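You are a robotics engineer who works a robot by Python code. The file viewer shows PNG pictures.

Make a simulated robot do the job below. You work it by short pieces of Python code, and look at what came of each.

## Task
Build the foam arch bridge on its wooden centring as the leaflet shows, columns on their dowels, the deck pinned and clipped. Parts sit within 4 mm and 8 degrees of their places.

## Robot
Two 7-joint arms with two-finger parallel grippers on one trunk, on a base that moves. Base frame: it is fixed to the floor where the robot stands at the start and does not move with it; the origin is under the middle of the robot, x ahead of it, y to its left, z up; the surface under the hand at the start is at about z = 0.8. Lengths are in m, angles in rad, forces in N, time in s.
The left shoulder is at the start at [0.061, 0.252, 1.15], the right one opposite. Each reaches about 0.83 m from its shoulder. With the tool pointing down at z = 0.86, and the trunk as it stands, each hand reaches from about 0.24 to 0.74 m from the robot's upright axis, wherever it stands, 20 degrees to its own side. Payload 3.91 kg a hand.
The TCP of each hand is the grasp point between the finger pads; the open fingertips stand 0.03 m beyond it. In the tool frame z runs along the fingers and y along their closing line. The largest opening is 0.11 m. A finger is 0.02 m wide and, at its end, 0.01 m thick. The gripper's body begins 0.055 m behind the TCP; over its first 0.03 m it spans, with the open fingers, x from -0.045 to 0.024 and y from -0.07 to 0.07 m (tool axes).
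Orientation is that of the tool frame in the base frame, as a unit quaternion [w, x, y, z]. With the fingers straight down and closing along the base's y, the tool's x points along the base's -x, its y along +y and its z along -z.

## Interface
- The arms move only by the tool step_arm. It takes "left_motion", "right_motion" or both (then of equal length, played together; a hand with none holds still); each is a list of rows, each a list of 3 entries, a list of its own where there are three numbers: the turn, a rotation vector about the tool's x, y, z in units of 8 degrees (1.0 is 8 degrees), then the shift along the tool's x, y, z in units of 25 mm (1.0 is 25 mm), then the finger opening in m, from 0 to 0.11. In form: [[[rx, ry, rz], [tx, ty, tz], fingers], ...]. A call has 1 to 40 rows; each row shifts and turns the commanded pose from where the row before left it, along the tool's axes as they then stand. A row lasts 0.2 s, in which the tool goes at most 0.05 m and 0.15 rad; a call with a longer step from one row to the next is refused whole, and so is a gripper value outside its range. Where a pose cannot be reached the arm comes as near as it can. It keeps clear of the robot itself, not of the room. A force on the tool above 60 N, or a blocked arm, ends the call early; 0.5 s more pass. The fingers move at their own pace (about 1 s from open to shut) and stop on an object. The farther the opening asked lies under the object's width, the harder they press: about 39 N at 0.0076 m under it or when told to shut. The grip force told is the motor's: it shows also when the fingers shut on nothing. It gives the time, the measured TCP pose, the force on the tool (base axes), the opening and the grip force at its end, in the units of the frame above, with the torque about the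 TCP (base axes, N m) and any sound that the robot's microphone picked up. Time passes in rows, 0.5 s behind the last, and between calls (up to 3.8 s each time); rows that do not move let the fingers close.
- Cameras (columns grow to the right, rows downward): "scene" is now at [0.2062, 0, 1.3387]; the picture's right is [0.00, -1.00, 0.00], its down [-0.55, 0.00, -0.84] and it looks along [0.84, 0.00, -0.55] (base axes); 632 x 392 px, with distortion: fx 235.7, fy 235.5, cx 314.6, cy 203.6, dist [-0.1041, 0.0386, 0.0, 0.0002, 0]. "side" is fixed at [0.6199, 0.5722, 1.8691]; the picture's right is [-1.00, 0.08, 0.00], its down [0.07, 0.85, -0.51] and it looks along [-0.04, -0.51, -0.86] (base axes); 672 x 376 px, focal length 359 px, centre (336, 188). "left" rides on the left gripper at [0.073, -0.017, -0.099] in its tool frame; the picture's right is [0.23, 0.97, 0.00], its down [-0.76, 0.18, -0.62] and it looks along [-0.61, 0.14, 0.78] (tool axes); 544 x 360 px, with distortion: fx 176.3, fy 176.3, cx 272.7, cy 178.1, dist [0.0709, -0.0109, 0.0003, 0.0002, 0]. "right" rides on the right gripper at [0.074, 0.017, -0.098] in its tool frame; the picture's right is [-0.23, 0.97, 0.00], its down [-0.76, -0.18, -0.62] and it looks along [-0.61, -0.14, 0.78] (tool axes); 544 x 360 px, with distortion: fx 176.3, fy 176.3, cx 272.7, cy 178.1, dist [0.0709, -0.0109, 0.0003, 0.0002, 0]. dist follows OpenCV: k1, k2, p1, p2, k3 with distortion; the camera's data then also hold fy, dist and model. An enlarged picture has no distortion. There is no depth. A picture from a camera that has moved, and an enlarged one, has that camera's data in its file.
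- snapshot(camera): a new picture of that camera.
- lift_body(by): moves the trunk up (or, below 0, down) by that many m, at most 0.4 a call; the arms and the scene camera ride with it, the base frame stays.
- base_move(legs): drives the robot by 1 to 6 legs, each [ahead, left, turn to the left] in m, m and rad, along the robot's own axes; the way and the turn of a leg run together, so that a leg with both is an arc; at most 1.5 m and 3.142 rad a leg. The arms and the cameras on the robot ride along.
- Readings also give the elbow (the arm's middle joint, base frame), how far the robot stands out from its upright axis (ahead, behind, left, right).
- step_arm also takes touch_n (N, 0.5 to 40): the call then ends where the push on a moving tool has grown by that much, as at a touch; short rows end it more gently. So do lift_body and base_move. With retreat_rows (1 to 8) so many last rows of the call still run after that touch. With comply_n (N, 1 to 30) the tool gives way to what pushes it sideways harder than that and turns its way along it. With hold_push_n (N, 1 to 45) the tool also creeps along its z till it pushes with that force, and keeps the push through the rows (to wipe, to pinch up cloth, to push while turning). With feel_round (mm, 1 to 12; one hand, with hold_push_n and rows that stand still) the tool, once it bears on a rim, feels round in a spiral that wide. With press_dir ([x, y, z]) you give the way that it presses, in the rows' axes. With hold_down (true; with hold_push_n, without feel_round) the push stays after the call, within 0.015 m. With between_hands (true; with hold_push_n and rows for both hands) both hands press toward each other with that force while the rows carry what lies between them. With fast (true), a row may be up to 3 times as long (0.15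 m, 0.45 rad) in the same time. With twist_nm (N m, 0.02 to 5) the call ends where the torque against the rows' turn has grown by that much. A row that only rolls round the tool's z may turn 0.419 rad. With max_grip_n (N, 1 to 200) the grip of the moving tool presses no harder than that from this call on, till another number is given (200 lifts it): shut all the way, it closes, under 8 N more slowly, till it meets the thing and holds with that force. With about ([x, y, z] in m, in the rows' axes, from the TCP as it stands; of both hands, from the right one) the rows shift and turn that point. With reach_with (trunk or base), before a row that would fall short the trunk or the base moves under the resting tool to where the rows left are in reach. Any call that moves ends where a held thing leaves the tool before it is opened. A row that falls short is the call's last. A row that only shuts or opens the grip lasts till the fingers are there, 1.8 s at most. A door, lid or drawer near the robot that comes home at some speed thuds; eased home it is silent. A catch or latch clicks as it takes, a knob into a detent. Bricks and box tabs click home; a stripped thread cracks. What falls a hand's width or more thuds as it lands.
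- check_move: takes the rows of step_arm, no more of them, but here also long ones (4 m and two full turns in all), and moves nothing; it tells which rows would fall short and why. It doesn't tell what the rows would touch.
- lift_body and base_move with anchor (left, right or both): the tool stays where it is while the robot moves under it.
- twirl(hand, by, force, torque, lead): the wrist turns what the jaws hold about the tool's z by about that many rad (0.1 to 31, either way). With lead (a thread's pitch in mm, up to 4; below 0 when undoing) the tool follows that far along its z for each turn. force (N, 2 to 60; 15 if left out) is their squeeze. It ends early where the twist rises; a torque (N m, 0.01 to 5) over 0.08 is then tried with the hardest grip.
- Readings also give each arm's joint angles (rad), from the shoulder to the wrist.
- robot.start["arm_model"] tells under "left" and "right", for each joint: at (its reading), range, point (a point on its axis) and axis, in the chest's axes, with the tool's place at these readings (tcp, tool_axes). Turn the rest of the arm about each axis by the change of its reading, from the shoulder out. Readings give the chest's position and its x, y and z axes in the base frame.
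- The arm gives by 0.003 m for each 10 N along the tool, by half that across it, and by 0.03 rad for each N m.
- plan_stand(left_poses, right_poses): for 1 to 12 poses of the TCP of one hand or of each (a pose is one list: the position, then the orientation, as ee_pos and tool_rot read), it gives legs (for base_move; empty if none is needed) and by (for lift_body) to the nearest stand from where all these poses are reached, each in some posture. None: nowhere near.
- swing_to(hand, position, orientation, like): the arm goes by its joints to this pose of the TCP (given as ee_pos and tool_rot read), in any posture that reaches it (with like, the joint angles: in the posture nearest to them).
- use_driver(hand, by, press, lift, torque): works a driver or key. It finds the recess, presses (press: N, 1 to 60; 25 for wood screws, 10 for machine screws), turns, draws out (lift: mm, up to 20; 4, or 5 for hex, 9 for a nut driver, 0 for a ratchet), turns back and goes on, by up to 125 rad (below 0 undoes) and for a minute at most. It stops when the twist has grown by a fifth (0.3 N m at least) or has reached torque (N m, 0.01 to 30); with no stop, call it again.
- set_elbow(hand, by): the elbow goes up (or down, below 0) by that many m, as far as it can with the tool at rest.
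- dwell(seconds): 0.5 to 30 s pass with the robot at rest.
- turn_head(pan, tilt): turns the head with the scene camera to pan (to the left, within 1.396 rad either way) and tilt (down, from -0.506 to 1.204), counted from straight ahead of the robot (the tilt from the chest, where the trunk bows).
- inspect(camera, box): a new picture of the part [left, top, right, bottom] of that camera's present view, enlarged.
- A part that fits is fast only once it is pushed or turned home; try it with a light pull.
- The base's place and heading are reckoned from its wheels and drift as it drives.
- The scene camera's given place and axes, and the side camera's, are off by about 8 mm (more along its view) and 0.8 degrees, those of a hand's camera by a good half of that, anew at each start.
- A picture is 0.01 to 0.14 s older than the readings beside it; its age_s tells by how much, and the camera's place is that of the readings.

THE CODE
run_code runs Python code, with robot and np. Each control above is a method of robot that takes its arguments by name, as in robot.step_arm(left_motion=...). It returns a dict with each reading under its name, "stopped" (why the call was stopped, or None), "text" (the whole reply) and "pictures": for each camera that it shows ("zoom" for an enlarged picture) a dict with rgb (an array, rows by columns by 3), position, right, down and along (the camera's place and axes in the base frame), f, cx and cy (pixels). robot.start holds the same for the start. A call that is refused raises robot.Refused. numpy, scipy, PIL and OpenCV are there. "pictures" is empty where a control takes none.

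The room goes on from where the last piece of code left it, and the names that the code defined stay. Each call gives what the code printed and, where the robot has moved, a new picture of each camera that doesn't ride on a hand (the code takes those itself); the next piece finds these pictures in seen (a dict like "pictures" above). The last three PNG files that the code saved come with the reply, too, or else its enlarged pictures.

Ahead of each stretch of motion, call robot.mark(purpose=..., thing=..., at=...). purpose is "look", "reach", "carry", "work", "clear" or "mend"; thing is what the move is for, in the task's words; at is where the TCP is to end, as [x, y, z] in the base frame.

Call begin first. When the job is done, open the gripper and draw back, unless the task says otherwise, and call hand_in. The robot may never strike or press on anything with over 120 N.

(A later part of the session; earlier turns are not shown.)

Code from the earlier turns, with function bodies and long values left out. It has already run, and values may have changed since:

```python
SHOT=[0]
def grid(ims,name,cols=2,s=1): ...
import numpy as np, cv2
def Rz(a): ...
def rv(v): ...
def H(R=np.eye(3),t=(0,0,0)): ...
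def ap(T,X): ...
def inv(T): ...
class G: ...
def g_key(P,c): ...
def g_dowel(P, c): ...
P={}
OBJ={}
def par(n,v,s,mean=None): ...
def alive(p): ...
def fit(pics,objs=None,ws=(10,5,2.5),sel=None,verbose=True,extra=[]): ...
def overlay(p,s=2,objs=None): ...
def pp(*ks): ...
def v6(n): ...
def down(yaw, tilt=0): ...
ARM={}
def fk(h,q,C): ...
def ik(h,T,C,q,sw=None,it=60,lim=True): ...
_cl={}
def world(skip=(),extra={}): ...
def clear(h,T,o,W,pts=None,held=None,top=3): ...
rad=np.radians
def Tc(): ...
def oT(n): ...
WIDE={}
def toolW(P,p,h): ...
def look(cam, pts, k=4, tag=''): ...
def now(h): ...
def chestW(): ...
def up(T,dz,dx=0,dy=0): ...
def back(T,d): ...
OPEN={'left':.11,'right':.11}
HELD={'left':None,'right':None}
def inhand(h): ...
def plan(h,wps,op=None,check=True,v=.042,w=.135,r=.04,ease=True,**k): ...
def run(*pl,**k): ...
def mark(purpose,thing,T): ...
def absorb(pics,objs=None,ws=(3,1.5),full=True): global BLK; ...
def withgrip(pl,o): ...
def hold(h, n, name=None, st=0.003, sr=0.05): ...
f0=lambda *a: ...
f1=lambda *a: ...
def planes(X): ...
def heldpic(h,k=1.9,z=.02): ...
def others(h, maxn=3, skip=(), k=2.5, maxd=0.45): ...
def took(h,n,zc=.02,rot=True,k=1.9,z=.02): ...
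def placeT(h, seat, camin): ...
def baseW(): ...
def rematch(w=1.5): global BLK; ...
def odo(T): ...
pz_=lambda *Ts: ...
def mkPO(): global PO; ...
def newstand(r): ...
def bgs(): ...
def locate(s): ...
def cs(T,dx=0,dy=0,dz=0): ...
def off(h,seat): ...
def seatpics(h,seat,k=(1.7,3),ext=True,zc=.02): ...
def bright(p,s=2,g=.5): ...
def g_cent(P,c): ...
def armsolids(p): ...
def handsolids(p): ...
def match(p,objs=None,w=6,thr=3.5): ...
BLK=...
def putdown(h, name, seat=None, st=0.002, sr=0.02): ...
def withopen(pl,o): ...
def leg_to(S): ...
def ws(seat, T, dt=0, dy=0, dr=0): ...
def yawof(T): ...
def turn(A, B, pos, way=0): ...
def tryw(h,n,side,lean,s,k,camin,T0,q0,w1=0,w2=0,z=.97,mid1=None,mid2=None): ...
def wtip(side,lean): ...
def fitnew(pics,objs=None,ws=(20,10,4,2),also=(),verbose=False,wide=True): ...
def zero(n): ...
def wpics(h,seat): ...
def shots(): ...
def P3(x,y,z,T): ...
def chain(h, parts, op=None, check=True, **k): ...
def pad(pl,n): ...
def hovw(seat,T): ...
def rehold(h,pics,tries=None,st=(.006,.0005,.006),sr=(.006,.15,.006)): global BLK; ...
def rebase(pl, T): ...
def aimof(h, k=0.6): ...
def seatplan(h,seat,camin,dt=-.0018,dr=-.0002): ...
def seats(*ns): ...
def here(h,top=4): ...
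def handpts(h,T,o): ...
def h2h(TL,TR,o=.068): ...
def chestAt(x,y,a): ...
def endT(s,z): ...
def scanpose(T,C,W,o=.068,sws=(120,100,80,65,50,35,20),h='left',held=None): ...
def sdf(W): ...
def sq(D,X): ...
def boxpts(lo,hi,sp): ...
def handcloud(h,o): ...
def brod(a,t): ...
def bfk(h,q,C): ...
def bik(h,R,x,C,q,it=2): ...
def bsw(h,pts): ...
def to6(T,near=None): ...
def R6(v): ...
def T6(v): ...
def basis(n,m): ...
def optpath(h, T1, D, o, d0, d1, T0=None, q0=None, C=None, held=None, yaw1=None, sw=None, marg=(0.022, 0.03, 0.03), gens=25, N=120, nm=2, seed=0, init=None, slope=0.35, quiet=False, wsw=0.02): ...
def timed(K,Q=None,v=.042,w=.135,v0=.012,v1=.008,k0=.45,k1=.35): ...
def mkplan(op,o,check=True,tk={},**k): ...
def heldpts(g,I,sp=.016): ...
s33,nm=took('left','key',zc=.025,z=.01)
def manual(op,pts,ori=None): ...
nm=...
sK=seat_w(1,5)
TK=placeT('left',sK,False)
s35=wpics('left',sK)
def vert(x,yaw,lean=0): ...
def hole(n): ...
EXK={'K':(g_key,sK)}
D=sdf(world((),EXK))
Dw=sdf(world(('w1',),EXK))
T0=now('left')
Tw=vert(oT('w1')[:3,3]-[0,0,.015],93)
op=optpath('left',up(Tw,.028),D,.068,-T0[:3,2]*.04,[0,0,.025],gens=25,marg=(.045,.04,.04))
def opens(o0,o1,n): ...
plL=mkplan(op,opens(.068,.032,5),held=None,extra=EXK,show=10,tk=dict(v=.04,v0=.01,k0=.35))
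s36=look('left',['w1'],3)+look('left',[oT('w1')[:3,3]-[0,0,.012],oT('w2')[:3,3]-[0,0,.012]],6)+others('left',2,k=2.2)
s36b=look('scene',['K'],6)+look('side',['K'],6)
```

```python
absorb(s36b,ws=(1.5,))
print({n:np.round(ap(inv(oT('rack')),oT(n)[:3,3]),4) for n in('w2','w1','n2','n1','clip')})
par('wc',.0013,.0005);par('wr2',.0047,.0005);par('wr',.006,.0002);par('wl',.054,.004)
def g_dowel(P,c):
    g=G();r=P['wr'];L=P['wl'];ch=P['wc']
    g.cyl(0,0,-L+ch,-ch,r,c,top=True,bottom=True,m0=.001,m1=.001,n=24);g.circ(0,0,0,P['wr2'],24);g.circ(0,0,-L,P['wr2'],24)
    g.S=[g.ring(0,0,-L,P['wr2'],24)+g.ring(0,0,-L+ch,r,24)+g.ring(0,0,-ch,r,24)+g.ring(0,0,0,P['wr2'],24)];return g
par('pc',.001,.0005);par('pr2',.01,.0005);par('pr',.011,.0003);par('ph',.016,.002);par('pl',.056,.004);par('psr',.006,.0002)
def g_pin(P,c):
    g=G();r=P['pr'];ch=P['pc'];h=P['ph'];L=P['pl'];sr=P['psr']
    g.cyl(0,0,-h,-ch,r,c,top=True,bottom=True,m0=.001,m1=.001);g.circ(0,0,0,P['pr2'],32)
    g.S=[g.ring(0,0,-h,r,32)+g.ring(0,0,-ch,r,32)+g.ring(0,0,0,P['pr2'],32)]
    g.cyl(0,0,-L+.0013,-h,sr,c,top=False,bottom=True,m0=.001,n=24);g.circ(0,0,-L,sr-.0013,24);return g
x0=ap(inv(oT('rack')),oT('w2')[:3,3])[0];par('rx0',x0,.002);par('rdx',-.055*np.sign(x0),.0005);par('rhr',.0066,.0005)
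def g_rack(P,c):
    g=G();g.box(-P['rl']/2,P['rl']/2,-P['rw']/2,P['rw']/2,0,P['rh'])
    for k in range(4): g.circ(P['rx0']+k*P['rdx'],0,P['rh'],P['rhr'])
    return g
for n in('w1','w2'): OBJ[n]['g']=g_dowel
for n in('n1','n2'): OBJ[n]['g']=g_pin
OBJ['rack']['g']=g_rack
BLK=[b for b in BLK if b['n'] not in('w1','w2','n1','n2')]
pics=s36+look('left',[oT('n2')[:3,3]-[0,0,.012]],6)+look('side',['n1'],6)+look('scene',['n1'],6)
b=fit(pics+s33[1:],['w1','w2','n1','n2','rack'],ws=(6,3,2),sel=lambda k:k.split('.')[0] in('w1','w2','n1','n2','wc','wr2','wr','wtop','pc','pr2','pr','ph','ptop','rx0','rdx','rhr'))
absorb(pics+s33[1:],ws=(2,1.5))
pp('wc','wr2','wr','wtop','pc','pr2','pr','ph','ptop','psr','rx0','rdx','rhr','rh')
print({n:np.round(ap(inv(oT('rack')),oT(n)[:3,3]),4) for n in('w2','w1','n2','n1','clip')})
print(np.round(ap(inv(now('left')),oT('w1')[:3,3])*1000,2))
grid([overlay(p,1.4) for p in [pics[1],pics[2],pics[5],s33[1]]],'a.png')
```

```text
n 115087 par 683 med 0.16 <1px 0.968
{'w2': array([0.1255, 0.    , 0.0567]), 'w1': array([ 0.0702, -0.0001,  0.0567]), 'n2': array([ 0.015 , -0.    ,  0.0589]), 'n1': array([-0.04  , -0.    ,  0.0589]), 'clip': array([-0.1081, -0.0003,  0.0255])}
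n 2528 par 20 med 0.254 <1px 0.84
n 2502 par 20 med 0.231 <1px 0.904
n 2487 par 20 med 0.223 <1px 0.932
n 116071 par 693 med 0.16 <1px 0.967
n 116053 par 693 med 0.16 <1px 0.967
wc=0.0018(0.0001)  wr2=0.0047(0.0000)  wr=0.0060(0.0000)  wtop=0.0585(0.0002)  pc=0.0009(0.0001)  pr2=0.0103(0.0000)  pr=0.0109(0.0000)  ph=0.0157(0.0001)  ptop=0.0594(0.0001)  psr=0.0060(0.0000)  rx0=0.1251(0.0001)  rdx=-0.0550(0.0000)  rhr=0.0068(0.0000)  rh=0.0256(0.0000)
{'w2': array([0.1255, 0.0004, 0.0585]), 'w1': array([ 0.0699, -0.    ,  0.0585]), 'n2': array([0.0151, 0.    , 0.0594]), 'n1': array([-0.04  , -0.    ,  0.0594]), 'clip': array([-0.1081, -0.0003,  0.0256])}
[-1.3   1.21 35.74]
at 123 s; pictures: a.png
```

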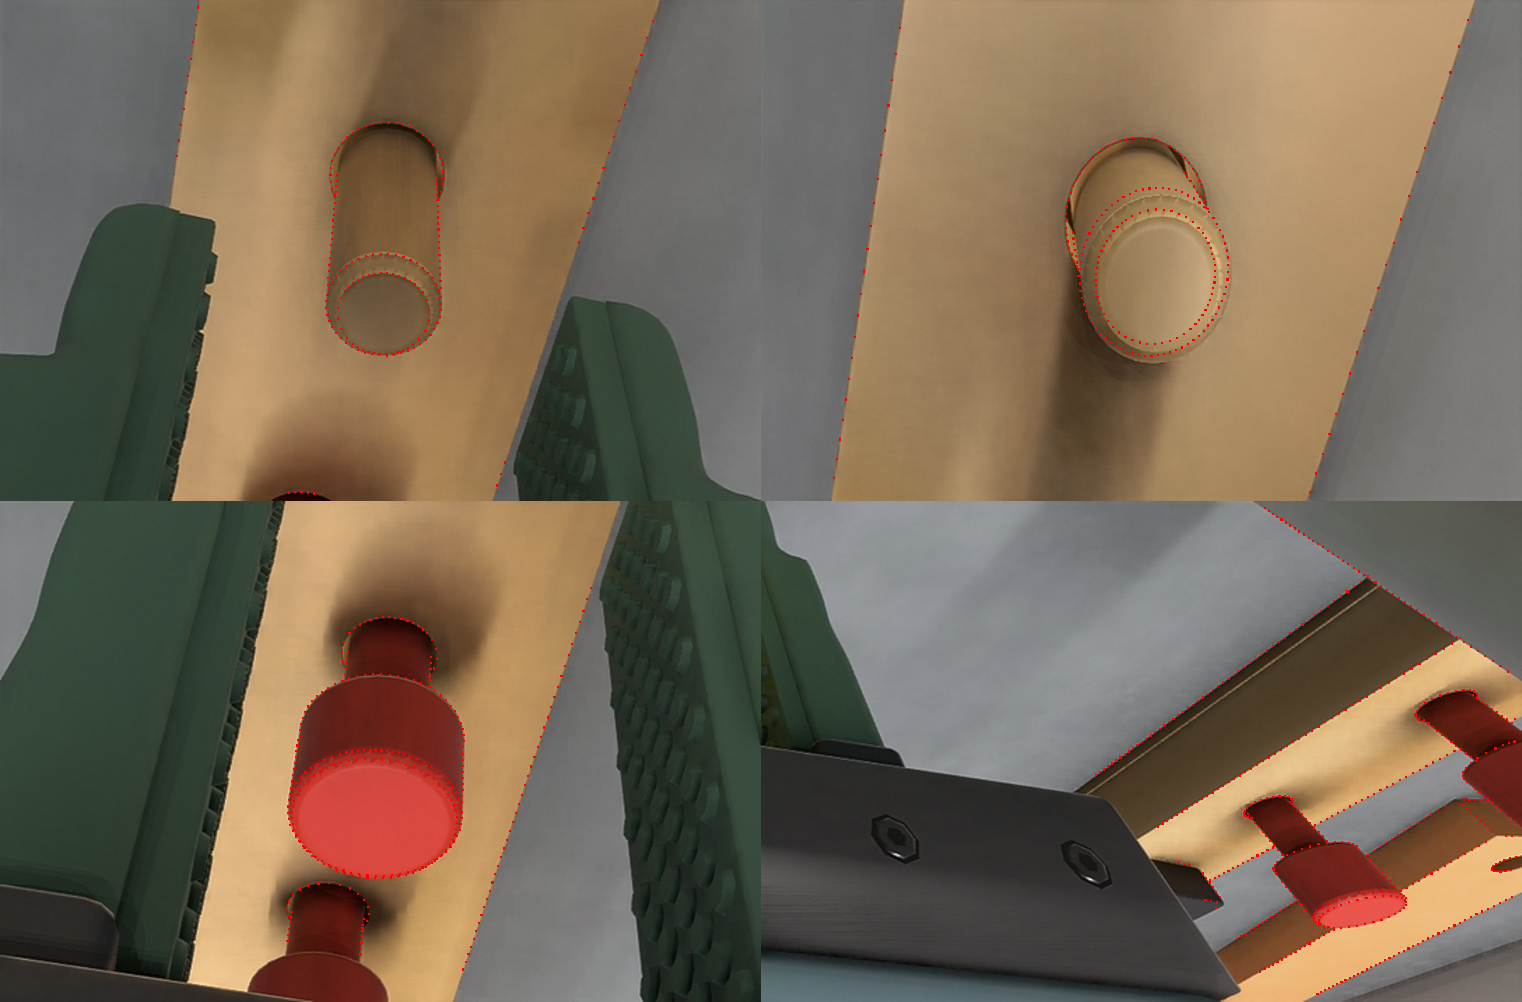

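```python
Tw=vert(oT('w1')[:3,3]-[0,0,.015],93)
plL=plan('left',[up(Tw,.01),Tw],v=.008,r=.003,ease=False,check=False,op=.032)
r=run(withgrip(plL,0.0),max_grip_n=200)
def took2(h,n,k=5,z=.025,zc=-.008,st=(.002,.001,.0005),sr=(.02,.02,.0001)):
    s=[heldpic(h,k,z),heldpic(h,2.5,z)]+others(h,2,skip=(n,),k=2.2)
    bg=[m for m in alive(s[0]) if m!=n and not OBJ[m].get('held')]
    fitnew(s,bg,ws=(10,5,2))
    nm=hold(h,n,st=st,sr=sr);p=WIDE[SHOT[0]][h]
    def f(P):
        T=inv(toolW(P,p,h))@OBJ[nm]['T'](P,p);return np.r_[ap(T,[0,0,zc])[1]/.0002,T[1,2]/.005]*1.5
    cb=dict(f=f,X=None,p=dict(id=-1),n=nm);BLK.append(cb)
    fit(s,[nm],ws=(8,4,2),sel=lambda k:k.startswith(nm+'.'),extra=[cb]);T=inhand(h)
    print('moved by grip',np.round(v6(nm)*1000,1),'origin in tool',np.round(T[:3,3]*1000,2),'axis',np.round(T[:3,2],4),'shot',np.round(v6('sh%d%s'%(SHOT[0],h))*1000,1))
    grid([overlay(p,1.3) for p in s],'a.png');return s,nm
s37,nm=took2('left','w1')
```

```text
left t 124.2 at [0.5959 0.3666 0.8759] F [0.4, -0.1, 1.9] M [0.02, -0.04, -0.01] open 0.0105 grip 38.9 q [ 0.97  1.38 -1.29  1.5   1.47 -1.12 -1.4 ] sw 75
["left joints allow a turn about the tool's z of: [1.571, -4.363]", 'stops so far: 1']
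   off aim (tool mm, deg) [-0.6  0.  -0.4] [ 0.09 -0.24 -0.07]
fit 679 med 0.11 {'c2': (292, 0.09), 'rack': (243, 0.08), 'n2': (35, 0.24), 'w2': (70, 0.56), 'd2': (36, 0.27), 'c1': (3, 0.06)}
n 132 par 6 med 0.356 <1px 0.735
n 134 par 6 med 0.312 <1px 0.791
n 134 par 6 med 0.252 <1px 0.896
moved by grip [  0.4   0.1   0.1 -10.6   1.6   0. ] origin in tool [ 0.22  0.09 15.5 ] axis [ 0.0063  0.0015 -1.    ] shot [ 0.4  0.3 -0.2 -0.8 -0.1 -0.3]
at 124 s; pictures: scene, side, a.png
```

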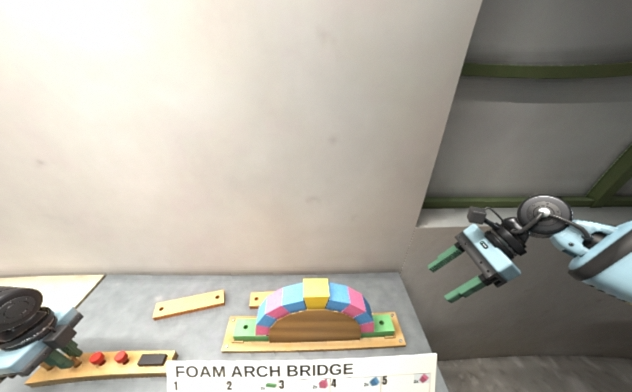

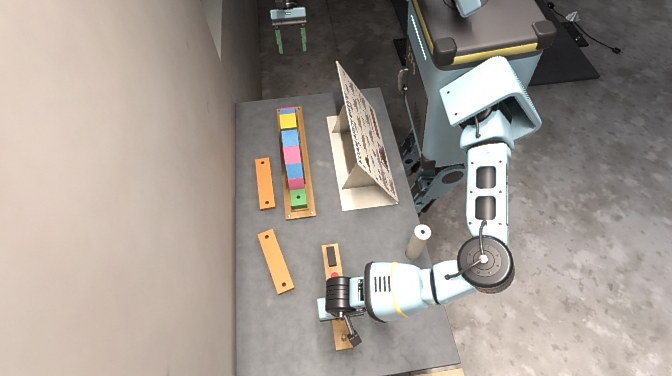

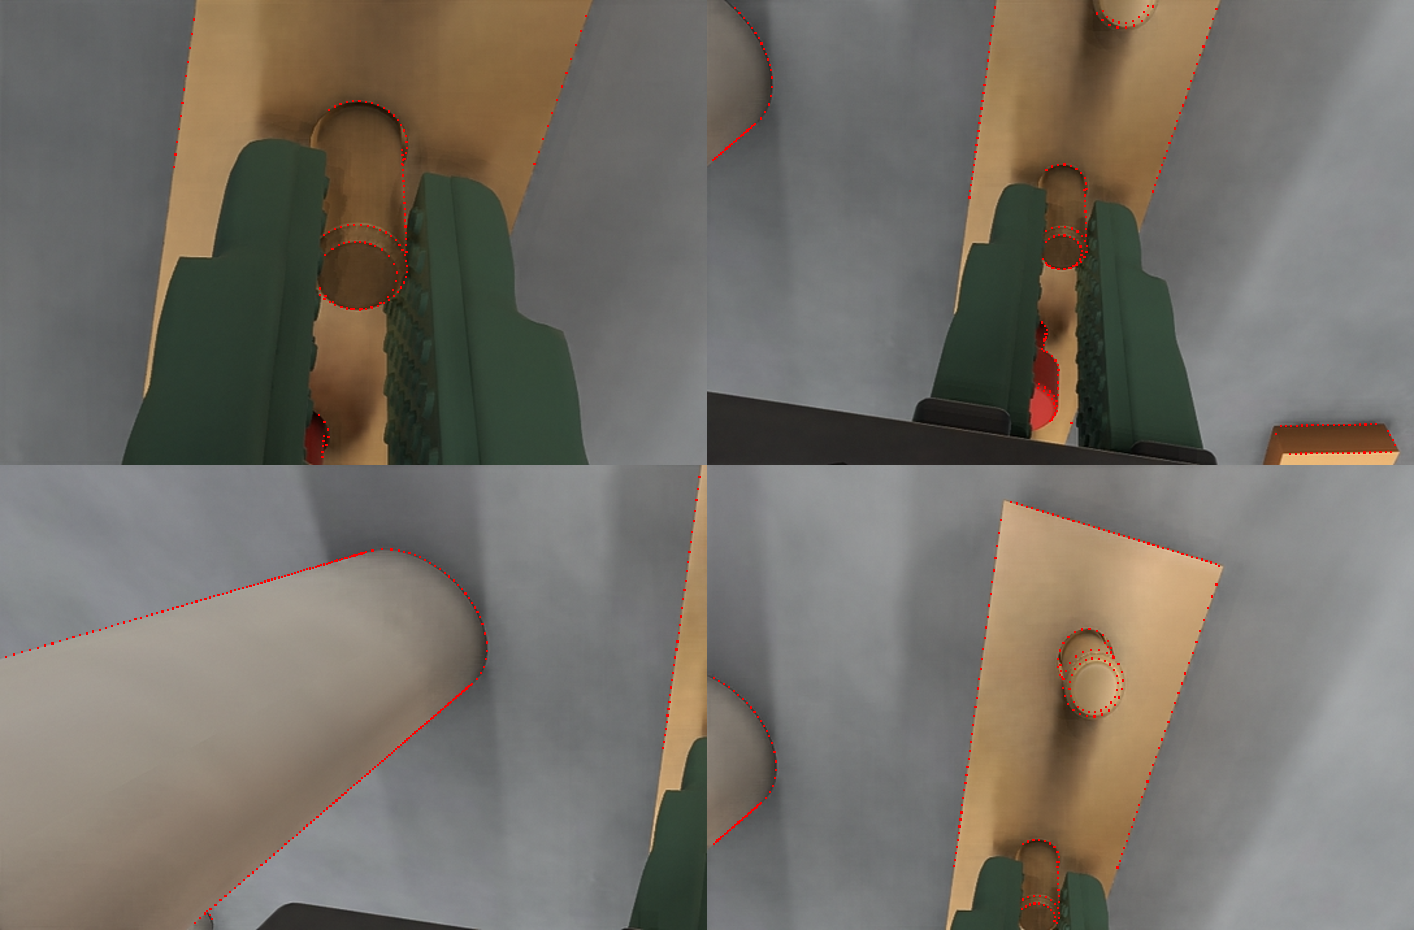

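```python
par('wl',.0555,.004);_cl.clear()
I=inhand('left');Dw=sdf(world())
def overhole(x,yaw,I,ztop,lean=0):
    # tool pose with the held part's origin at x+ztop, its axis upright
    R=down(rad(yaw),rad(lean));a=R@I[:3,2];c=np.cross(a,[0,0,1.]);R=rv(c/np.linalg.norm(c)*np.arcsin(np.linalg.norm(c)))@R
    return H(R,np.array(x)+[0,0,ztop]-R@I[:3,3])
Th=overhole(hole('aL'),93,I,P['wl']+.012)
op=optpath('left',Th,Dw,.012,[0,0,.036],[0,0,.015],held=heldpts(g_dowel,I,.008),gens=25,marg=(.03,.03,.04),slope=.5);print(np.round(op['K'],3))
plL=mkplan(op,0.0,show=10,tk=dict(v=.038,v0=.007,k0=.3))
for T in plL['Ts'][:7]: print(np.round((T[:3,3]-now('left')[:3,3])*1000,1))
```

```text
cost 20.5 {'pen': 6.09, 'rows': 11.97, 'len': 0.48, 'turn': 0.01, 'sw': 104.77, 'mg': 0.41, 'arm': 55.17, 'armend': 55.37, 'body': 25.24} q [ 1.22  0.62 -1.31  1.65  1.17 -1.57 -0.53]
[[ 0.596  0.367  0.876  1.625  0.004  0.001]
 [ 0.596  0.367  0.9    1.625  0.004  0.001]
 [ 0.596  0.367  0.924  1.625  0.004  0.001]
 [ 0.66   0.327  0.943  1.624 -0.007 -0.003]
 [ 0.679  0.152  0.945  1.625 -0.007 -0.002]
 [ 0.696 -0.022  0.946  1.623 -0.006 -0.001]
 [ 0.696 -0.022  0.936  1.623 -0.006 -0.001]
 [ 0.696 -0.022  0.927  1.623 -0.006 -0.001]]
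left 18 rows; ik err 0.0000, limit margin 0.41 (J6 row 15), max dq 0.10, swivel [75, 79, 89, 94, 100, 104] 104 q [ 1.22  0.62 -1.31  1.65  1.17 -1.57 -0.53]
    held/rack -3@0, held/table 7@0, held/aL 12@17, tip/rack 23@0, held/L1 25@17, body/c2 27@0, held/n2 28@4, tip/L2 28@17, tip/L1 28@17, held/L2 32@16
    every row is in reach
[0.  0.  8.1]
[-0. -0. 19.]
[ 0.   0.  33.6]
[ 9.4 -5.8 48.1]
[ 30.6 -18.9  56.7]
[ 52.9 -44.4  63. ]
[ 65.4 -79.4  66.1]
at 124 s; pictures: scene, side
```

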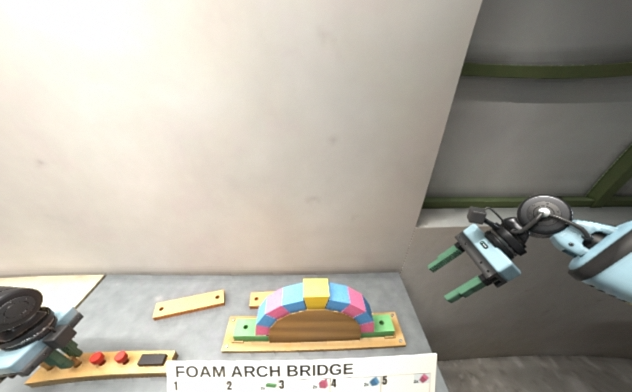

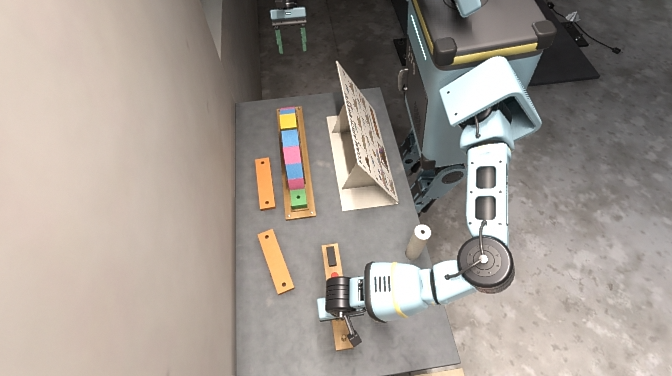

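```python
mark('carry','first dowel',up(Th,-.04))
r=run(plL)
Xh=hole('aL')
s38=[heldpic('left',4,.05),heldpic('left',2.2,.05)]+look('left',[Xh],6)+others('left',1,k=2.2,skip=('aL',))+look('scene',[Xh+[0,0,.02]],6)+look('side',[Xh+[0,0,.02]],6)
bg=[m for m in alive(s38[0]) if not OBJ[m].get('held')]
fitnew(s38,bg,ws=(10,5,2));print(np.round(v6('sh%dleft'%SHOT[0])*1000,1))
grid([overlay(p,1.2) for p in s38],'a.png')
```

```text
left t 128.2 at [ 0.696 -0.023  0.926] F [1.1, -0.3, 0.4] M [0.01, 0.0, 0.0] open 0.0105 grip 39.5 q [ 1.24  0.62 -1.36  1.66  1.2  -1.55 -0.52] sw 103
["left joints allow a turn about the tool's z of: [2.443, -3.84]", 'stops so far: 1']
   off aim (tool mm, deg) [-1.4 -0.4  0.5] [ 0.09 -0.03 -0.01]
fit 2302 med 0.18 {'aL': (594, 0.21), 'L1': (39, 1.44), 'cent': (922, 0.24), 'L4': (44, 0.07), 'L2': (96, 0.23), 'd2': (67, 0.06), 'd1': (490, 0.1), 'L3': (50, 0.07)}
[ 0.1  0.7  0.4  0.1  1.2 -1.6]
at 128 s; pictures: scene, side, a.png
```

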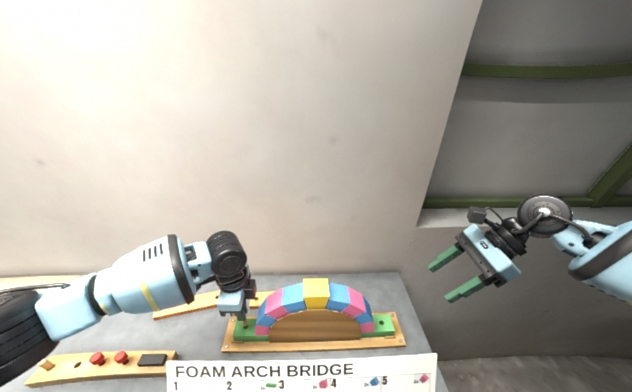

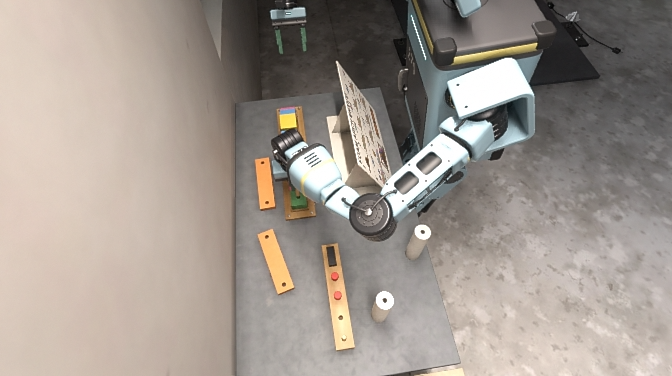

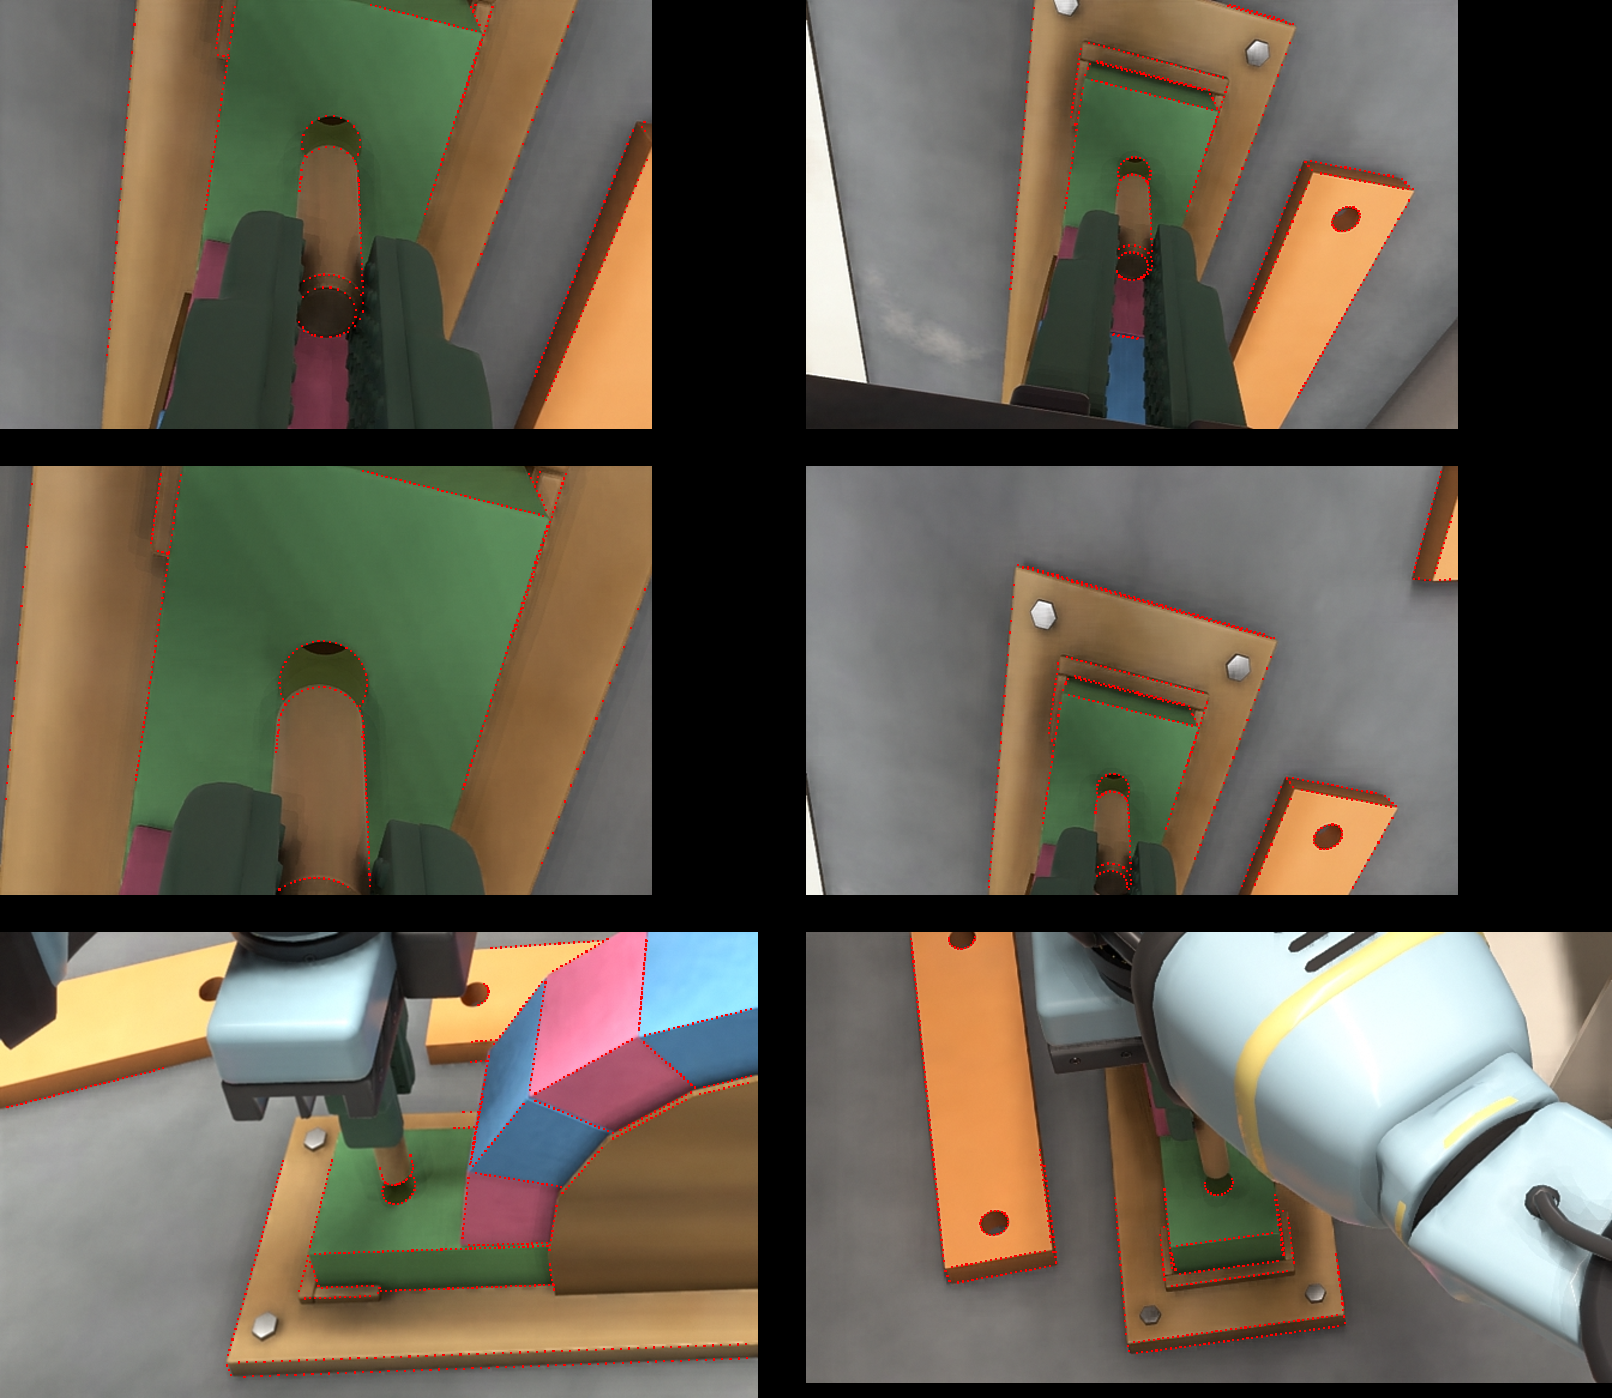

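```python
fit(s38,[nm],ws=(4,2),sel=lambda k:k.startswith(nm+'.') or k=='wl',extra=[b for b in BLK if b['n']==nm])
absorb(s37+s38,ws=(1.5,));pp('wl','wc','wr','ar','ax','ah')
def tipoff(h,x,L):
    T=OBJ[HELD[h]]['T'](P,WIDE[SHOT[0]][h]);e=ap(T,[0,0,-L])-x;print('tip - hole (mm, world)',np.round(e*1000,2),'axis tilt deg',np.round(np.degrees(T[:2,2]),2));return e
tipoff('left',hole('aL'),P['wl']);print(np.round(inhand('left'),4))
```

```text
n 260 par 7 med 0.173 <1px 0.896
n 262 par 7 med 0.186 <1px 0.92
n 119399 par 717 med 0.16 <1px 0.967
wl=0.0552(0.0004)  wc=0.0018(0.0001)  wr=0.0060(0.0000)  ar=0.0064(0.0000)  ax=0.0198(0.0000)  ah=0.0295(0.0000)
tip - hole (mm, world) [-0.2  -0.65 11.75] axis tilt deg [ 0.45 -0.47]
[[-0.0539  0.9985 -0.0023  0.0004]
 [ 0.9985  0.0539  0.0073  0.0001]
 [ 0.0075 -0.0019 -1.      0.0152]
 [ 0.      0.      0.      1.    ]]
at 128 s; pictures: none, as the robot has not moved
```

```python
I=inhand('left');Tb=overhole(hole('aL'),93,I,P['wl']-P['ah'])
plL=plan('left',[up(Tb,.035),up(Tb,-.004)],v=.004,r=.002,ease=False,show=6)
mark('work','first dowel',Tb)
r=run(plL,touch_n=18)
s39=[heldpic('left',4,.03),heldpic('left',2.2,.03)]+others('left',2,k=2.2)+look('scene',[Xh+[0,0,.02]],6)+look('side',[Xh+[0,0,.02]],6)
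fitnew(s39,ws=(8,4,2));print(np.round(v6('sh%dleft'%SHOT[0])*1000,1));tipoff('left',hole('aL'),P['wl'])
grid([overlay(p,1.2) for p in s39[:2]+s39[-2:]],'a.png')
```

```text
left 12 rows; ik err 0.0000, limit margin 0.47 (J6 row 0), max dq 0.01, swivel [102, 102, 102, 102, 102, 102] 102 q [ 1.18  0.6  -1.39  1.59  1.14 -1.45 -0.55]
    held/aL -4@4, held/cent -3@11, tip/aL 7@11, held/table 8@11, back/L2 16@11, tip/L1 19@11
    every row is in reach
left t 131.0 at [ 0.6964 -0.0209  0.8847] F [-1.4, 0.8, 8.1] M [0.06, 0.07, 0.02] open 0.0105 grip 38.8 q [ 1.18  0.6  -1.38  1.59  1.13 -1.47 -0.54] sw 102
["left joints allow a turn about the tool's z of: [2.443, -4.363]", 'stops so far: 1']
   off aim (tool mm, deg) [ 0.6  0.2 -4.3] [-0.1   0.52  0.  ]
fit 2311 med 0.25 {'w1h': (178, 0.27), 'aL': (456, 0.53), 'L1': (25, 0.45), 'cent': (896, 0.31), 'L4': (44, 0.06), 'L2': (73, 0.43), 'd1': (588, 0.1), 'L3': (51, 0.2)}
[-0.9  0.1  0.4 -2.6  2.6 -2.5]
tip - hole (mm, world) [  0.52   0.64 -29.65] axis tilt deg [-0.22 -0.68]
at 131 s; pictures: scene, side, a.png
```

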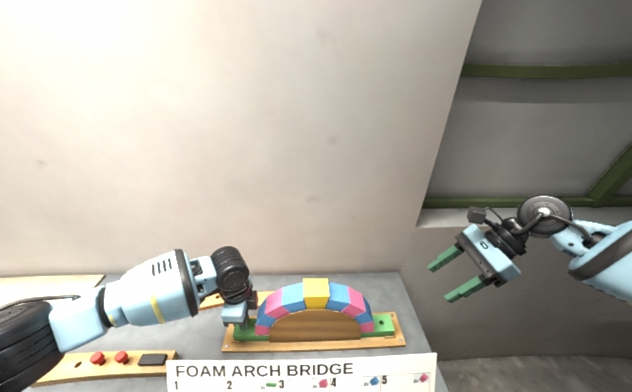

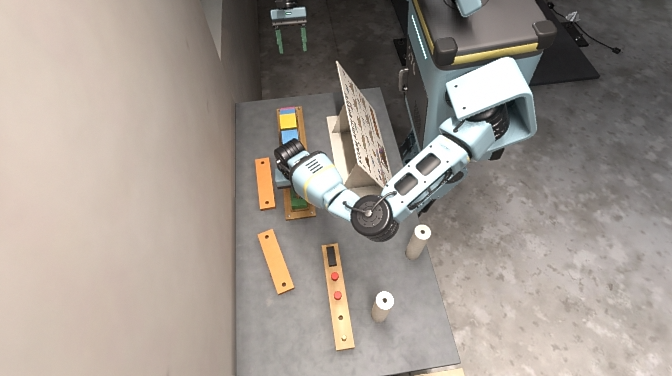

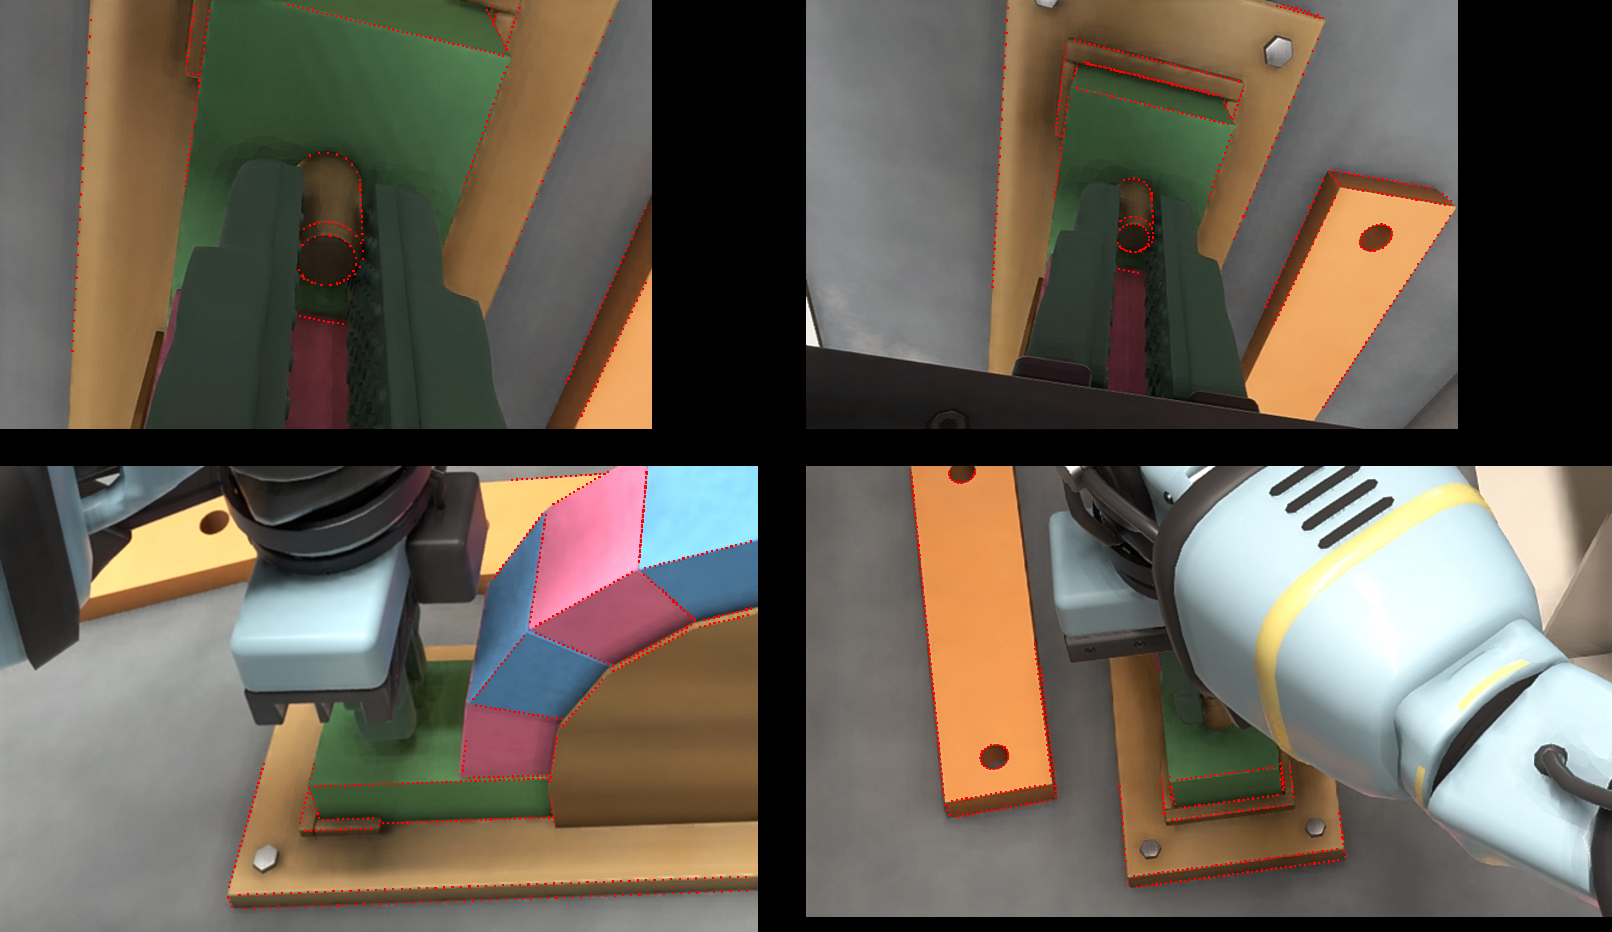

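```python
fitnew(s39,ws=(3,2),also=('aL',));absorb(s39,ws=(1.5,));print(hole('aL'))
ST=(.20,-.24,-20);C2=chestAt(*ST)
def colT(s): return endT(s,.0412)
def deckT(s): return Tc()@H(t=[s*.1025,0,.2062])
def pinT(s): return endT(s,.2062+.0154+.0157)
def clipT(): return Tc()@H(t=[0,0,.2062+.0154])
def dowT(s): return endT(s,.0117+P['wl'])
def qfor(T,C,sw,q=None):
    q=np.array([1.6,.5,-1.6,1.3,1.5,-1.3,0]) if q is None else q
    q,e=ik('left',T,C,q,rad(sw),lim=False);q[6]=(q[6]+np.pi)%(2*np.pi)-np.pi;return q
Ww=world(('w2',),{'DL':(g_dowel,dowT(1))})
for st in((.20,-.24,-20),(.21,-.23,-17),(.19,-.25,-25)):
    print(st)
    for yaw in(235,250,273):
        T=vert(hole('aR')+[0,0,.0105],yaw);print(yaw,scanpose(T,chestAt(*st),Ww,o=.03))
```

```text
fit 2258 med 0.18 {'w1h': (178, 0.27), 'aL': (415, 0.2), 'L1': (22, 0.49), 'cent': (891, 0.21), 'L4': (44, 0.07), 'L2': (73, 0.44), 'd1': (584, 0.11), 'L3': (51, 0.17)}
n 121685 par 729 med 0.162 <1px 0.967
[ 0.6965 -0.021   0.8432]
(0.2, -0.24, -20)
235 -15 leaf   2.1| 22 leaf   2.2| 50 K      2.2| 61 K      2.2| 71 K      2.1| 80 K    J3   | 80 leaf J3    [(5, 'tip1', 'R1'), (9, 'body', 'R2')]
250 -15 leaf   2.4| 22 leaf   2.4| 50 K      2.5| 61 K      2.4| 71 K      2.4| 80 K    J3   | 80 leaf J3    [(10, 'tip1', 'R1'), (10, 'tip-1', 'aR')]
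273 -15 leaf   2.8| 22 leaf   2.8| 50 K      2.9| 61 K      2.8| 71 K      2.8| 80 K    J3   | 80 leaf J3    [(10, 'tip-1', 'aR'), (17, 'back', 'R2')]
(0.21, -0.23, -17)
235 -16 leaf   2.1| 17 leaf   2.1| 48 leaf   2.2| 60 K      2.1| 69 K      2.1| 75 leaf J3   | 73 leaf J3    [(5, 'tip1', 'R1'), (9, 'body', 'R2')]
250 -16 leaf   2.3| 17 leaf   2.4| 48 leaf   2.4| 60 K      2.4| 69 K      2.4| 75 leaf J3   | 73 leaf J3    [(10, 'tip1', 'R1'), (10, 'tip-1', 'aR')]
273 -16 leaf   2.7| 17 leaf   2.8| 48 leaf   2.8| 60 K      2.8| 69 K      2.8| 75 leaf J3   | 73 leaf J3    [(10, 'tip-1', 'aR'), (17, 'back', 'R2')]
(0.19, -0.25, -25)
235  -8 leaf   2.2| 31 K      2.2| 49 K      2.3| 62 K      2.3| 74 K      2.2| 85 K    J3   | 87 R3   J3    [(5, 'tip1', 'R1'), (9, 'body', 'R2')]
250  -8 leaf   2.4| 31 K      2.5| 49 K      2.5| 62 K      2.5| 74 K      2.5| 85 K    J3   | 87 R3   J3    [(10, 'tip1', 'R1'), (10, 'tip-1', 'aR')]
273  -8 leaf   2.8| 31 K      2.9| 49 K    J7   | 62 K    J7   | 74 K      2.9| 85 K    J3   | 87 R3   J3    [(10, 'tip-1', 'aR'), (17, 'back', 'R2')]
at 131 s; pictures: none, as the robot has not moved
```

```python
EXD={'DL':(g_dowel,dowT(1))};D=sdf(world((),EXD));Dw=sdf(Ww)
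S2=H(Rz(rad(-20)),[.20,-.24,0]);M=baseW()@inv(S2)   # maps a pose after the turn to before it
T0=now('left')
for yaw in(93,135):
    Tw=vert(oT('w2')[:3,3]-[0,0,.015],yaw)
    op=optpath('left',up(Tw,.032),D,.032,[0,0,.028],[0,0,.02],gens=15,marg=(.035,.035,.04),slope=.45)
    print(clear('left',Tw,.032,world(),fk('left',ik('left',Tw,chestW(),op['q'])[0],chestW())[1],top=4))
    I=inv(Tw)@oT('w2');Th=overhole(hole('aR'),258,I,P['wl']+.014);Tm=M@up(Th,.185)
    print(np.round(Tm[:3,3],3),yawof(Tm))
    for sw in(None,(50,80)):
        op2=optpath('left',Tm,Dw,.012,[0,0,.036],[0,.01,0],T0=Tw,q0=op['q'],held=heldpts(g_dowel,I,.008),yaw1=278-yaw,sw=sw,gens=25,marg=(.03,.035,.04),slope=.5)
        print(np.round(op2['K'][2:-2],3))
        op3=optpath('left',Th,Dw,.012,[0,0,-.01],[0,0,.03],T0=up(Th,.185),q0=op2['q'],C=C2,held=heldpts(g_dowel,I,.008),gens=3,N=24)
```

```text
cost 14.6 {'pen': 0.0, 'rows': 12.7, 'len': 0.51, 'turn': 0.02, 'sw': 75.03, 'mg': 0.48, 'arm': 42.79, 'armend': 82.39, 'body': 15.4} q [ 1.05  1.42 -1.31  1.37  1.56 -1.17 -1.59]
[(10, 'tip-1', 'w2'), (18, 'tip-1', 'rack'), (34, 'body', 'c2'), (43, 'tip-1', 'table')]
code109:5: RuntimeWarning: invalid value encountered in divide
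  R=down(rad(yaw),rad(lean));a=R@I[:3,2];c=np.cross(a,[0,0,1.]);R=rv(c/np.linalg.norm(c)*np.arcsin(np.linalg.norm(c)))@R
[nan nan nan] nan
numpy/linalg/_linalg.py:2431: RuntimeWarning: invalid value encountered in det
  r = _umath_linalg.det(a, signature=signature)
Traceback (most recent call last):
  File "code114", line 11, in <module>
    op2=optpath('left',Tm,Dw,.012,[0,0,.036],[0,.01,0],T0=Tw,q0=op['q'],held=heldpts(g_dowel,I,.008),yaw1=278-yaw,sw=sw,gens=25,marg=(.03,.035,.04),slope=.5)
numpy.linalg.LinAlgError: SVD did not converge
at 131 s; pictures: none, as the robot has not moved
```

```python
def overhole(x,yaw,I,ztop,lean=0):
    R=down(rad(yaw),rad(lean));a=R@I[:3,2];c=np.cross(a,[0,0,1.]);s=np.linalg.norm(c)
    if s>1e-9: R=rv(c/s*np.arcsin(s))@R
    return H(R,np.array(x)+[0,0,ztop]-R@I[:3,3])
for yaw in(93,135):
    Tw=vert(oT('w2')[:3,3]-[0,0,.015],yaw)
    op=optpath('left',up(Tw,.032),D,.032,[0,0,.028],[0,0,.02],gens=15,marg=(.035,.035,.04),slope=.45)
    print(clear('left',Tw,.032,world(),fk('left',ik('left',Tw,chestW(),op['q'])[0],chestW())[1],top=4))
    I=inv(Tw)@oT('w2');Th=overhole(hole('aR'),258,I,P['wl']+.014);Tm=M@up(Th,.185)
    print(np.round(Tm[:3,3],3),yawof(Tm))
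    for sw in(None,(50,80)):
        op2=optpath('left',Tm,Dw,.012,[0,0,.036],[0,.01,0],T0=Tw,q0=op['q'],held=heldpts(g_dowel,I,.008),yaw1=278-yaw,sw=sw,gens=25,marg=(.03,.035,.04),slope=.5)
        print(np.round(op2['K'][2:-2],3))
        op3=optpath('left',Th,Dw,.012,[0,0,-.01],[0,0,.03],T0=up(Th,.185),q0=op2['q'],C=C2,held=heldpts(g_dowel,I,.008),gens=3,N=24)
```

```text
cost 14.6 {'pen': 0.0, 'rows': 12.7, 'len': 0.51, 'turn': 0.02, 'sw': 75.03, 'mg': 0.48, 'arm': 42.79, 'armend': 82.39, 'body': 15.4} q [ 1.05  1.42 -1.31  1.37  1.56 -1.17 -1.59]
[(10, 'tip-1', 'w2'), (18, 'tip-1', 'rack'), (34, 'body', 'c2'), (43, 'tip-1', 'table')]
[ 0.775 -0.169  1.113] -81.96891308043406
cost 38.7 {'pen': 4.9, 'rows': 26.86, 'len': 0.69, 'turn': 3.23, 'sw': 111.37, 'mg': 0.16, 'arm': 65.86, 'armend': 84.99, 'body': 32.45} q [ 1.58  0.11 -1.2   1.12  1.3  -1.84  2.66]
[[ 0.592  0.423  0.923  1.623  0.     0.   ]
 [ 0.675  0.263  0.984  2.699 -0.006  0.017]
 [ 0.727  0.054  1.048  4.051 -0.06   0.002]
 [ 0.775 -0.155  1.113  4.853 -0.    -0.   ]]
cost 5.5 {'pen': 0.0, 'rows': 4.62, 'len': 0.18, 'turn': 0.0, 'sw': 110.6, 'mg': 0.17, 'arm': 21.02, 'armend': 21.02, 'body': 42.72} q [ 1.32  0.09 -1.33  1.01  1.14 -1.54  2.59]
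cost 42.9 {'pen': 4.86, 'rows': 29.33, 'len': 0.69, 'turn': 3.57, 'sw': 85.84, 'mg': 0.32, 'arm': 60.06, 'armend': 84.99, 'body': 32.45} q [ 1.81  0.15 -1.61  1.12  1.67 -1.6   2.68]
[[ 0.592  0.423  0.923  1.623  0.     0.   ]
 [ 0.672  0.191  1.021  2.675  0.212  0.692]
 [ 0.754 -0.044  1.106  3.51  -0.7    0.47 ]
 [ 0.775 -0.155  1.113  4.853 -0.    -0.   ]]
cost 5.5 {'pen': 0.0, 'rows': 4.62, 'len': 0.18, 'turn': 0.0, 'sw': 85.3, 'mg': 0.31, 'arm': 77.63, 'armend': 77.63, 'body': 42.72} q [ 1.53  0.09 -1.74  1.01  1.52 -1.32  2.64]
cost 16.6 {'pen': 0.0, 'rows': 12.7, 'len': 0.51, 'turn': 0.73, 'sw': 75.6, 'mg': 0.48, 'arm': 42.79, 'armend': 82.39, 'body': 15.4} q [ 1.01  1.42 -1.27  1.37  1.55 -1.18 -0.85]
[(10, 'tip-1', 'w2'), (18, 'tip-1', 'rack'), (34, 'body', 'c2'), (43, 'tip-1', 'table')]
[ 0.775 -0.169  1.113] -81.96891308043406
cost 34.1 {'pen': 4.76, 'rows': 22.53, 'len': 0.69, 'turn': 2.5, 'sw': 112.67, 'mg': 0.15, 'arm': 65.86, 'armend': 84.99, 'body': 32.74} q [ 1.57  0.11 -1.17  1.12  1.28 -1.85  2.66]
[[ 0.592  0.423  0.923  2.356  0.     0.   ]
 [ 0.668  0.246  0.986  3.189 -0.     0.005]
 [ 0.724  0.045  1.049  4.097 -0.062 -0.01 ]
 [ 0.775 -0.155  1.113  4.853 -0.    -0.   ]]
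cost 6.3 {'pen': 0.85, 'rows': 4.62, 'len': 0.18, 'turn': 0.0, 'sw': 111.89, 'mg': 0.16, 'arm': 18.31, 'armend': 18.31, 'body': 42.72} q [ 1.31  0.08 -1.31  1.01  1.12 -1.55  2.59]
cost 39.5 {'pen': 4.71, 'rows': 25.22, 'len': 0.69, 'turn': 3.02, 'sw': 88.31, 'mg': 0.32, 'arm': 65.86, 'armend': 84.99, 'body': 32.76} q [ 1.78  0.15 -1.57  1.12  1.64 -1.62  2.68]
[[ 0.592  0.423  0.923  2.356  0.     0.   ]
 [ 0.662  0.203  1.019  3.153 -0.079  0.71 ]
 [ 0.74  -0.02   1.092  3.98  -0.9    0.21 ]
 [ 0.775 -0.155  1.113  4.853 -0.    -0.   ]]
cost 5.5 {'pen': 0.0, 'rows': 4.62, 'len': 0.18, 'turn': 0.0, 'sw': 87.77, 'mg': 0.31, 'arm': 72.17, 'armend': 72.17, 'body': 42.72} q [ 1.51  0.1  -1.7   1.01  1.48 -1.34  2.64]
at 131 s; pictures: none, as the robot has not moved
```

```python
def gcol(n,yaw,lean=0,depth=.05):
    R=down(rad(yaw),rad(lean));c=oT(n)[:3,3]+[0,0,P['ch']-depth+.03];return H(R,c)
EXD2=dict(EXD,DR=(g_dowel,dowT(-1)))
Wn=world(('w2',),EXD2)
for n in('c1','c2'):
    for yaw,lean in((93,0),(140,0),(200,0),(260,0),(93,20)):
        print(n,yaw,lean,scanpose(gcol(n,yaw,lean),C2,Wn,o=.066,sws=(120,100,80,60,40,20,0)))
for s in(1,-1):
    for yaw in(93,140,200,258):
        T=H(down(rad(yaw)),colT(s)[:3,3]+[0,0,P['ch']-.02]);print('place',s,yaw,scanpose(T,C2,Wn,o=.066))
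print(np.round(C2@np.r_[ARM['left']['pt'][1],1],3))
```

```text
c1 93 0       x       |      x       |      x       |      x       |      x       |      x       |      x        [(11, 'fin-1', 'c1'), (35, 'body', 'c1')]
c1 140 0       x       |      x       |      x       |      x       |      x       |      x       |      x        [(11, 'fin-1', 'c1'), (35, 'body', 'c1')]
c1 200 0       x       |      x       |      x       |      x       |      x       |      x       |      x        [(11, 'fin-1', 'c1'), (35, 'body', 'c1')]
c1 260 0       x       |      x       |      x       |      x       |      x       |      x       |      x        [(11, 'fin1', 'c1'), (35, 'body', 'c1')]
c1 93 20  85 c1   J6   | 99 c1   J1   | 99 c1   J1   | 99 c1   J1   | 99 c1   J1   | 99 c1   J1   | 99 c1   J1    [(11, 'fin-1', 'c1'), (29, 'body', 'c1')]
c2 93 0  99 c2    -1.8| 99 c2    -1.7| 99 c2   J1   | 99 c2   J1   | 99 c2   J1   | 99 c2   J1   | 99 c2   J1    [(11, 'fin-1', 'c2'), (35, 'body', 'c2')]
c2 140 0  99 c2    -1.0| 99 c2    -0.8| 99 c2   J1   | 99 c2   J1   | 99 c2   J1   | 99 c2   J1   | 99 c2   J1    [(11, 'fin1', 'c2'), (35, 'body', 'c2')]
c2 200 0  99 c2     0.1| 99 c2     0.2| 99 c2   J1   | 99 c2   J1   | 99 c2   J1   | 99 c2   J1   | 99 c2   J1    [(11, 'fin1', 'c2'), (35, 'body', 'c2')]
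c2 260 0  99 c2     1.1| 99 c2     1.3| 99 c2   J1   | 99 c2   J1   | 99 c2   J1   | 99 c2   J1   | 99 c2   J1    [(11, 'fin-1', 'c2'), (35, 'body', 'c2')]
c2 93 20  92 c2    -1.9| 99 c2    -1.9| 99 c2   J1   | 99 c2   J1   | 99 c2   J1   | 99 c2   J1   | 99 c2   J1    [(11, 'fin-1', 'c2'), (29, 'body', 'c2')]
place 1 93  61 leaf  -0.6| 94 leaf  -0.5| 99 leaf  -0.4| 99 leaf  -0.4| 99 leaf J3   | 99 leaf J3   | 99 leaf J3    [(55, 'tip-1', 'L2'), (58, 'tip1', 'L3')]
place 1 140  61 leaf   0.2| 94 leaf   0.3| 99 leaf   0.4| 99 leaf   0.4| 99 leaf J3   | 99 leaf J3   | 99 leaf J3    [(28, 'tip-1', 'L2'), (28, 'tip-1', 'L3')]
place 1 200  61 leaf   1.3| 94 leaf   1.4| 99 leaf   1.4| 99 leaf   1.4| 99 leaf J3   | 99 leaf J3   | 99 leaf J3    [(23, 'tip-1', 'L2'), (24, 'tip-1', 'L3')]
place 1 258  61 leaf   2.3| 94 leaf   2.4| 99 leaf   2.5| 99 leaf   2.5| 99 leaf J3   | 99 leaf J3   | 99 leaf J3    [(48, 'tip-1', 'L2'), (49, 'tip-1', 'L3')]
place -1 93  28 leaf  -0.3| 73 leaf  -0.2| 99 leaf  -0.2| 99 leaf  -0.2| 99 leaf  -0.3| 99 leaf  -0.4| 99 leaf J3    [(55, 'tip1', 'R2'), (58, 'tip1', 'R3')]
place -1 140  28 leaf   0.5| 73 leaf   0.6| 99 leaf   0.6| 99 leaf   0.6| 99 leaf   0.5| 99 leaf   0.4| 99 leaf J3    [(27, 'tip1', 'R2'), (28, 'tip1', 'R3')]
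place -1 200  28 leaf   1.6| 73 leaf   1.7| 99 leaf   1.7| 99 leaf   1.6| 99 leaf   1.6| 99 leaf   1.5| 99 leaf J3    [(22, 'tip1', 'R2'), (23, 'tip1', 'R3')]
place -1 258  28 leaf   2.6| 73 leaf   2.7| 99 leaf   2.7| 99 leaf   2.7| 99 leaf   2.6| 99 leaf   2.5| 99 leaf J3    [(48, 'tip1', 'R2'), (49, 'tip1', 'R3')]
[ 0.294 -0.003  1.258  1.   ]
at 131 s; pictures: none, as the robot has not moved
```

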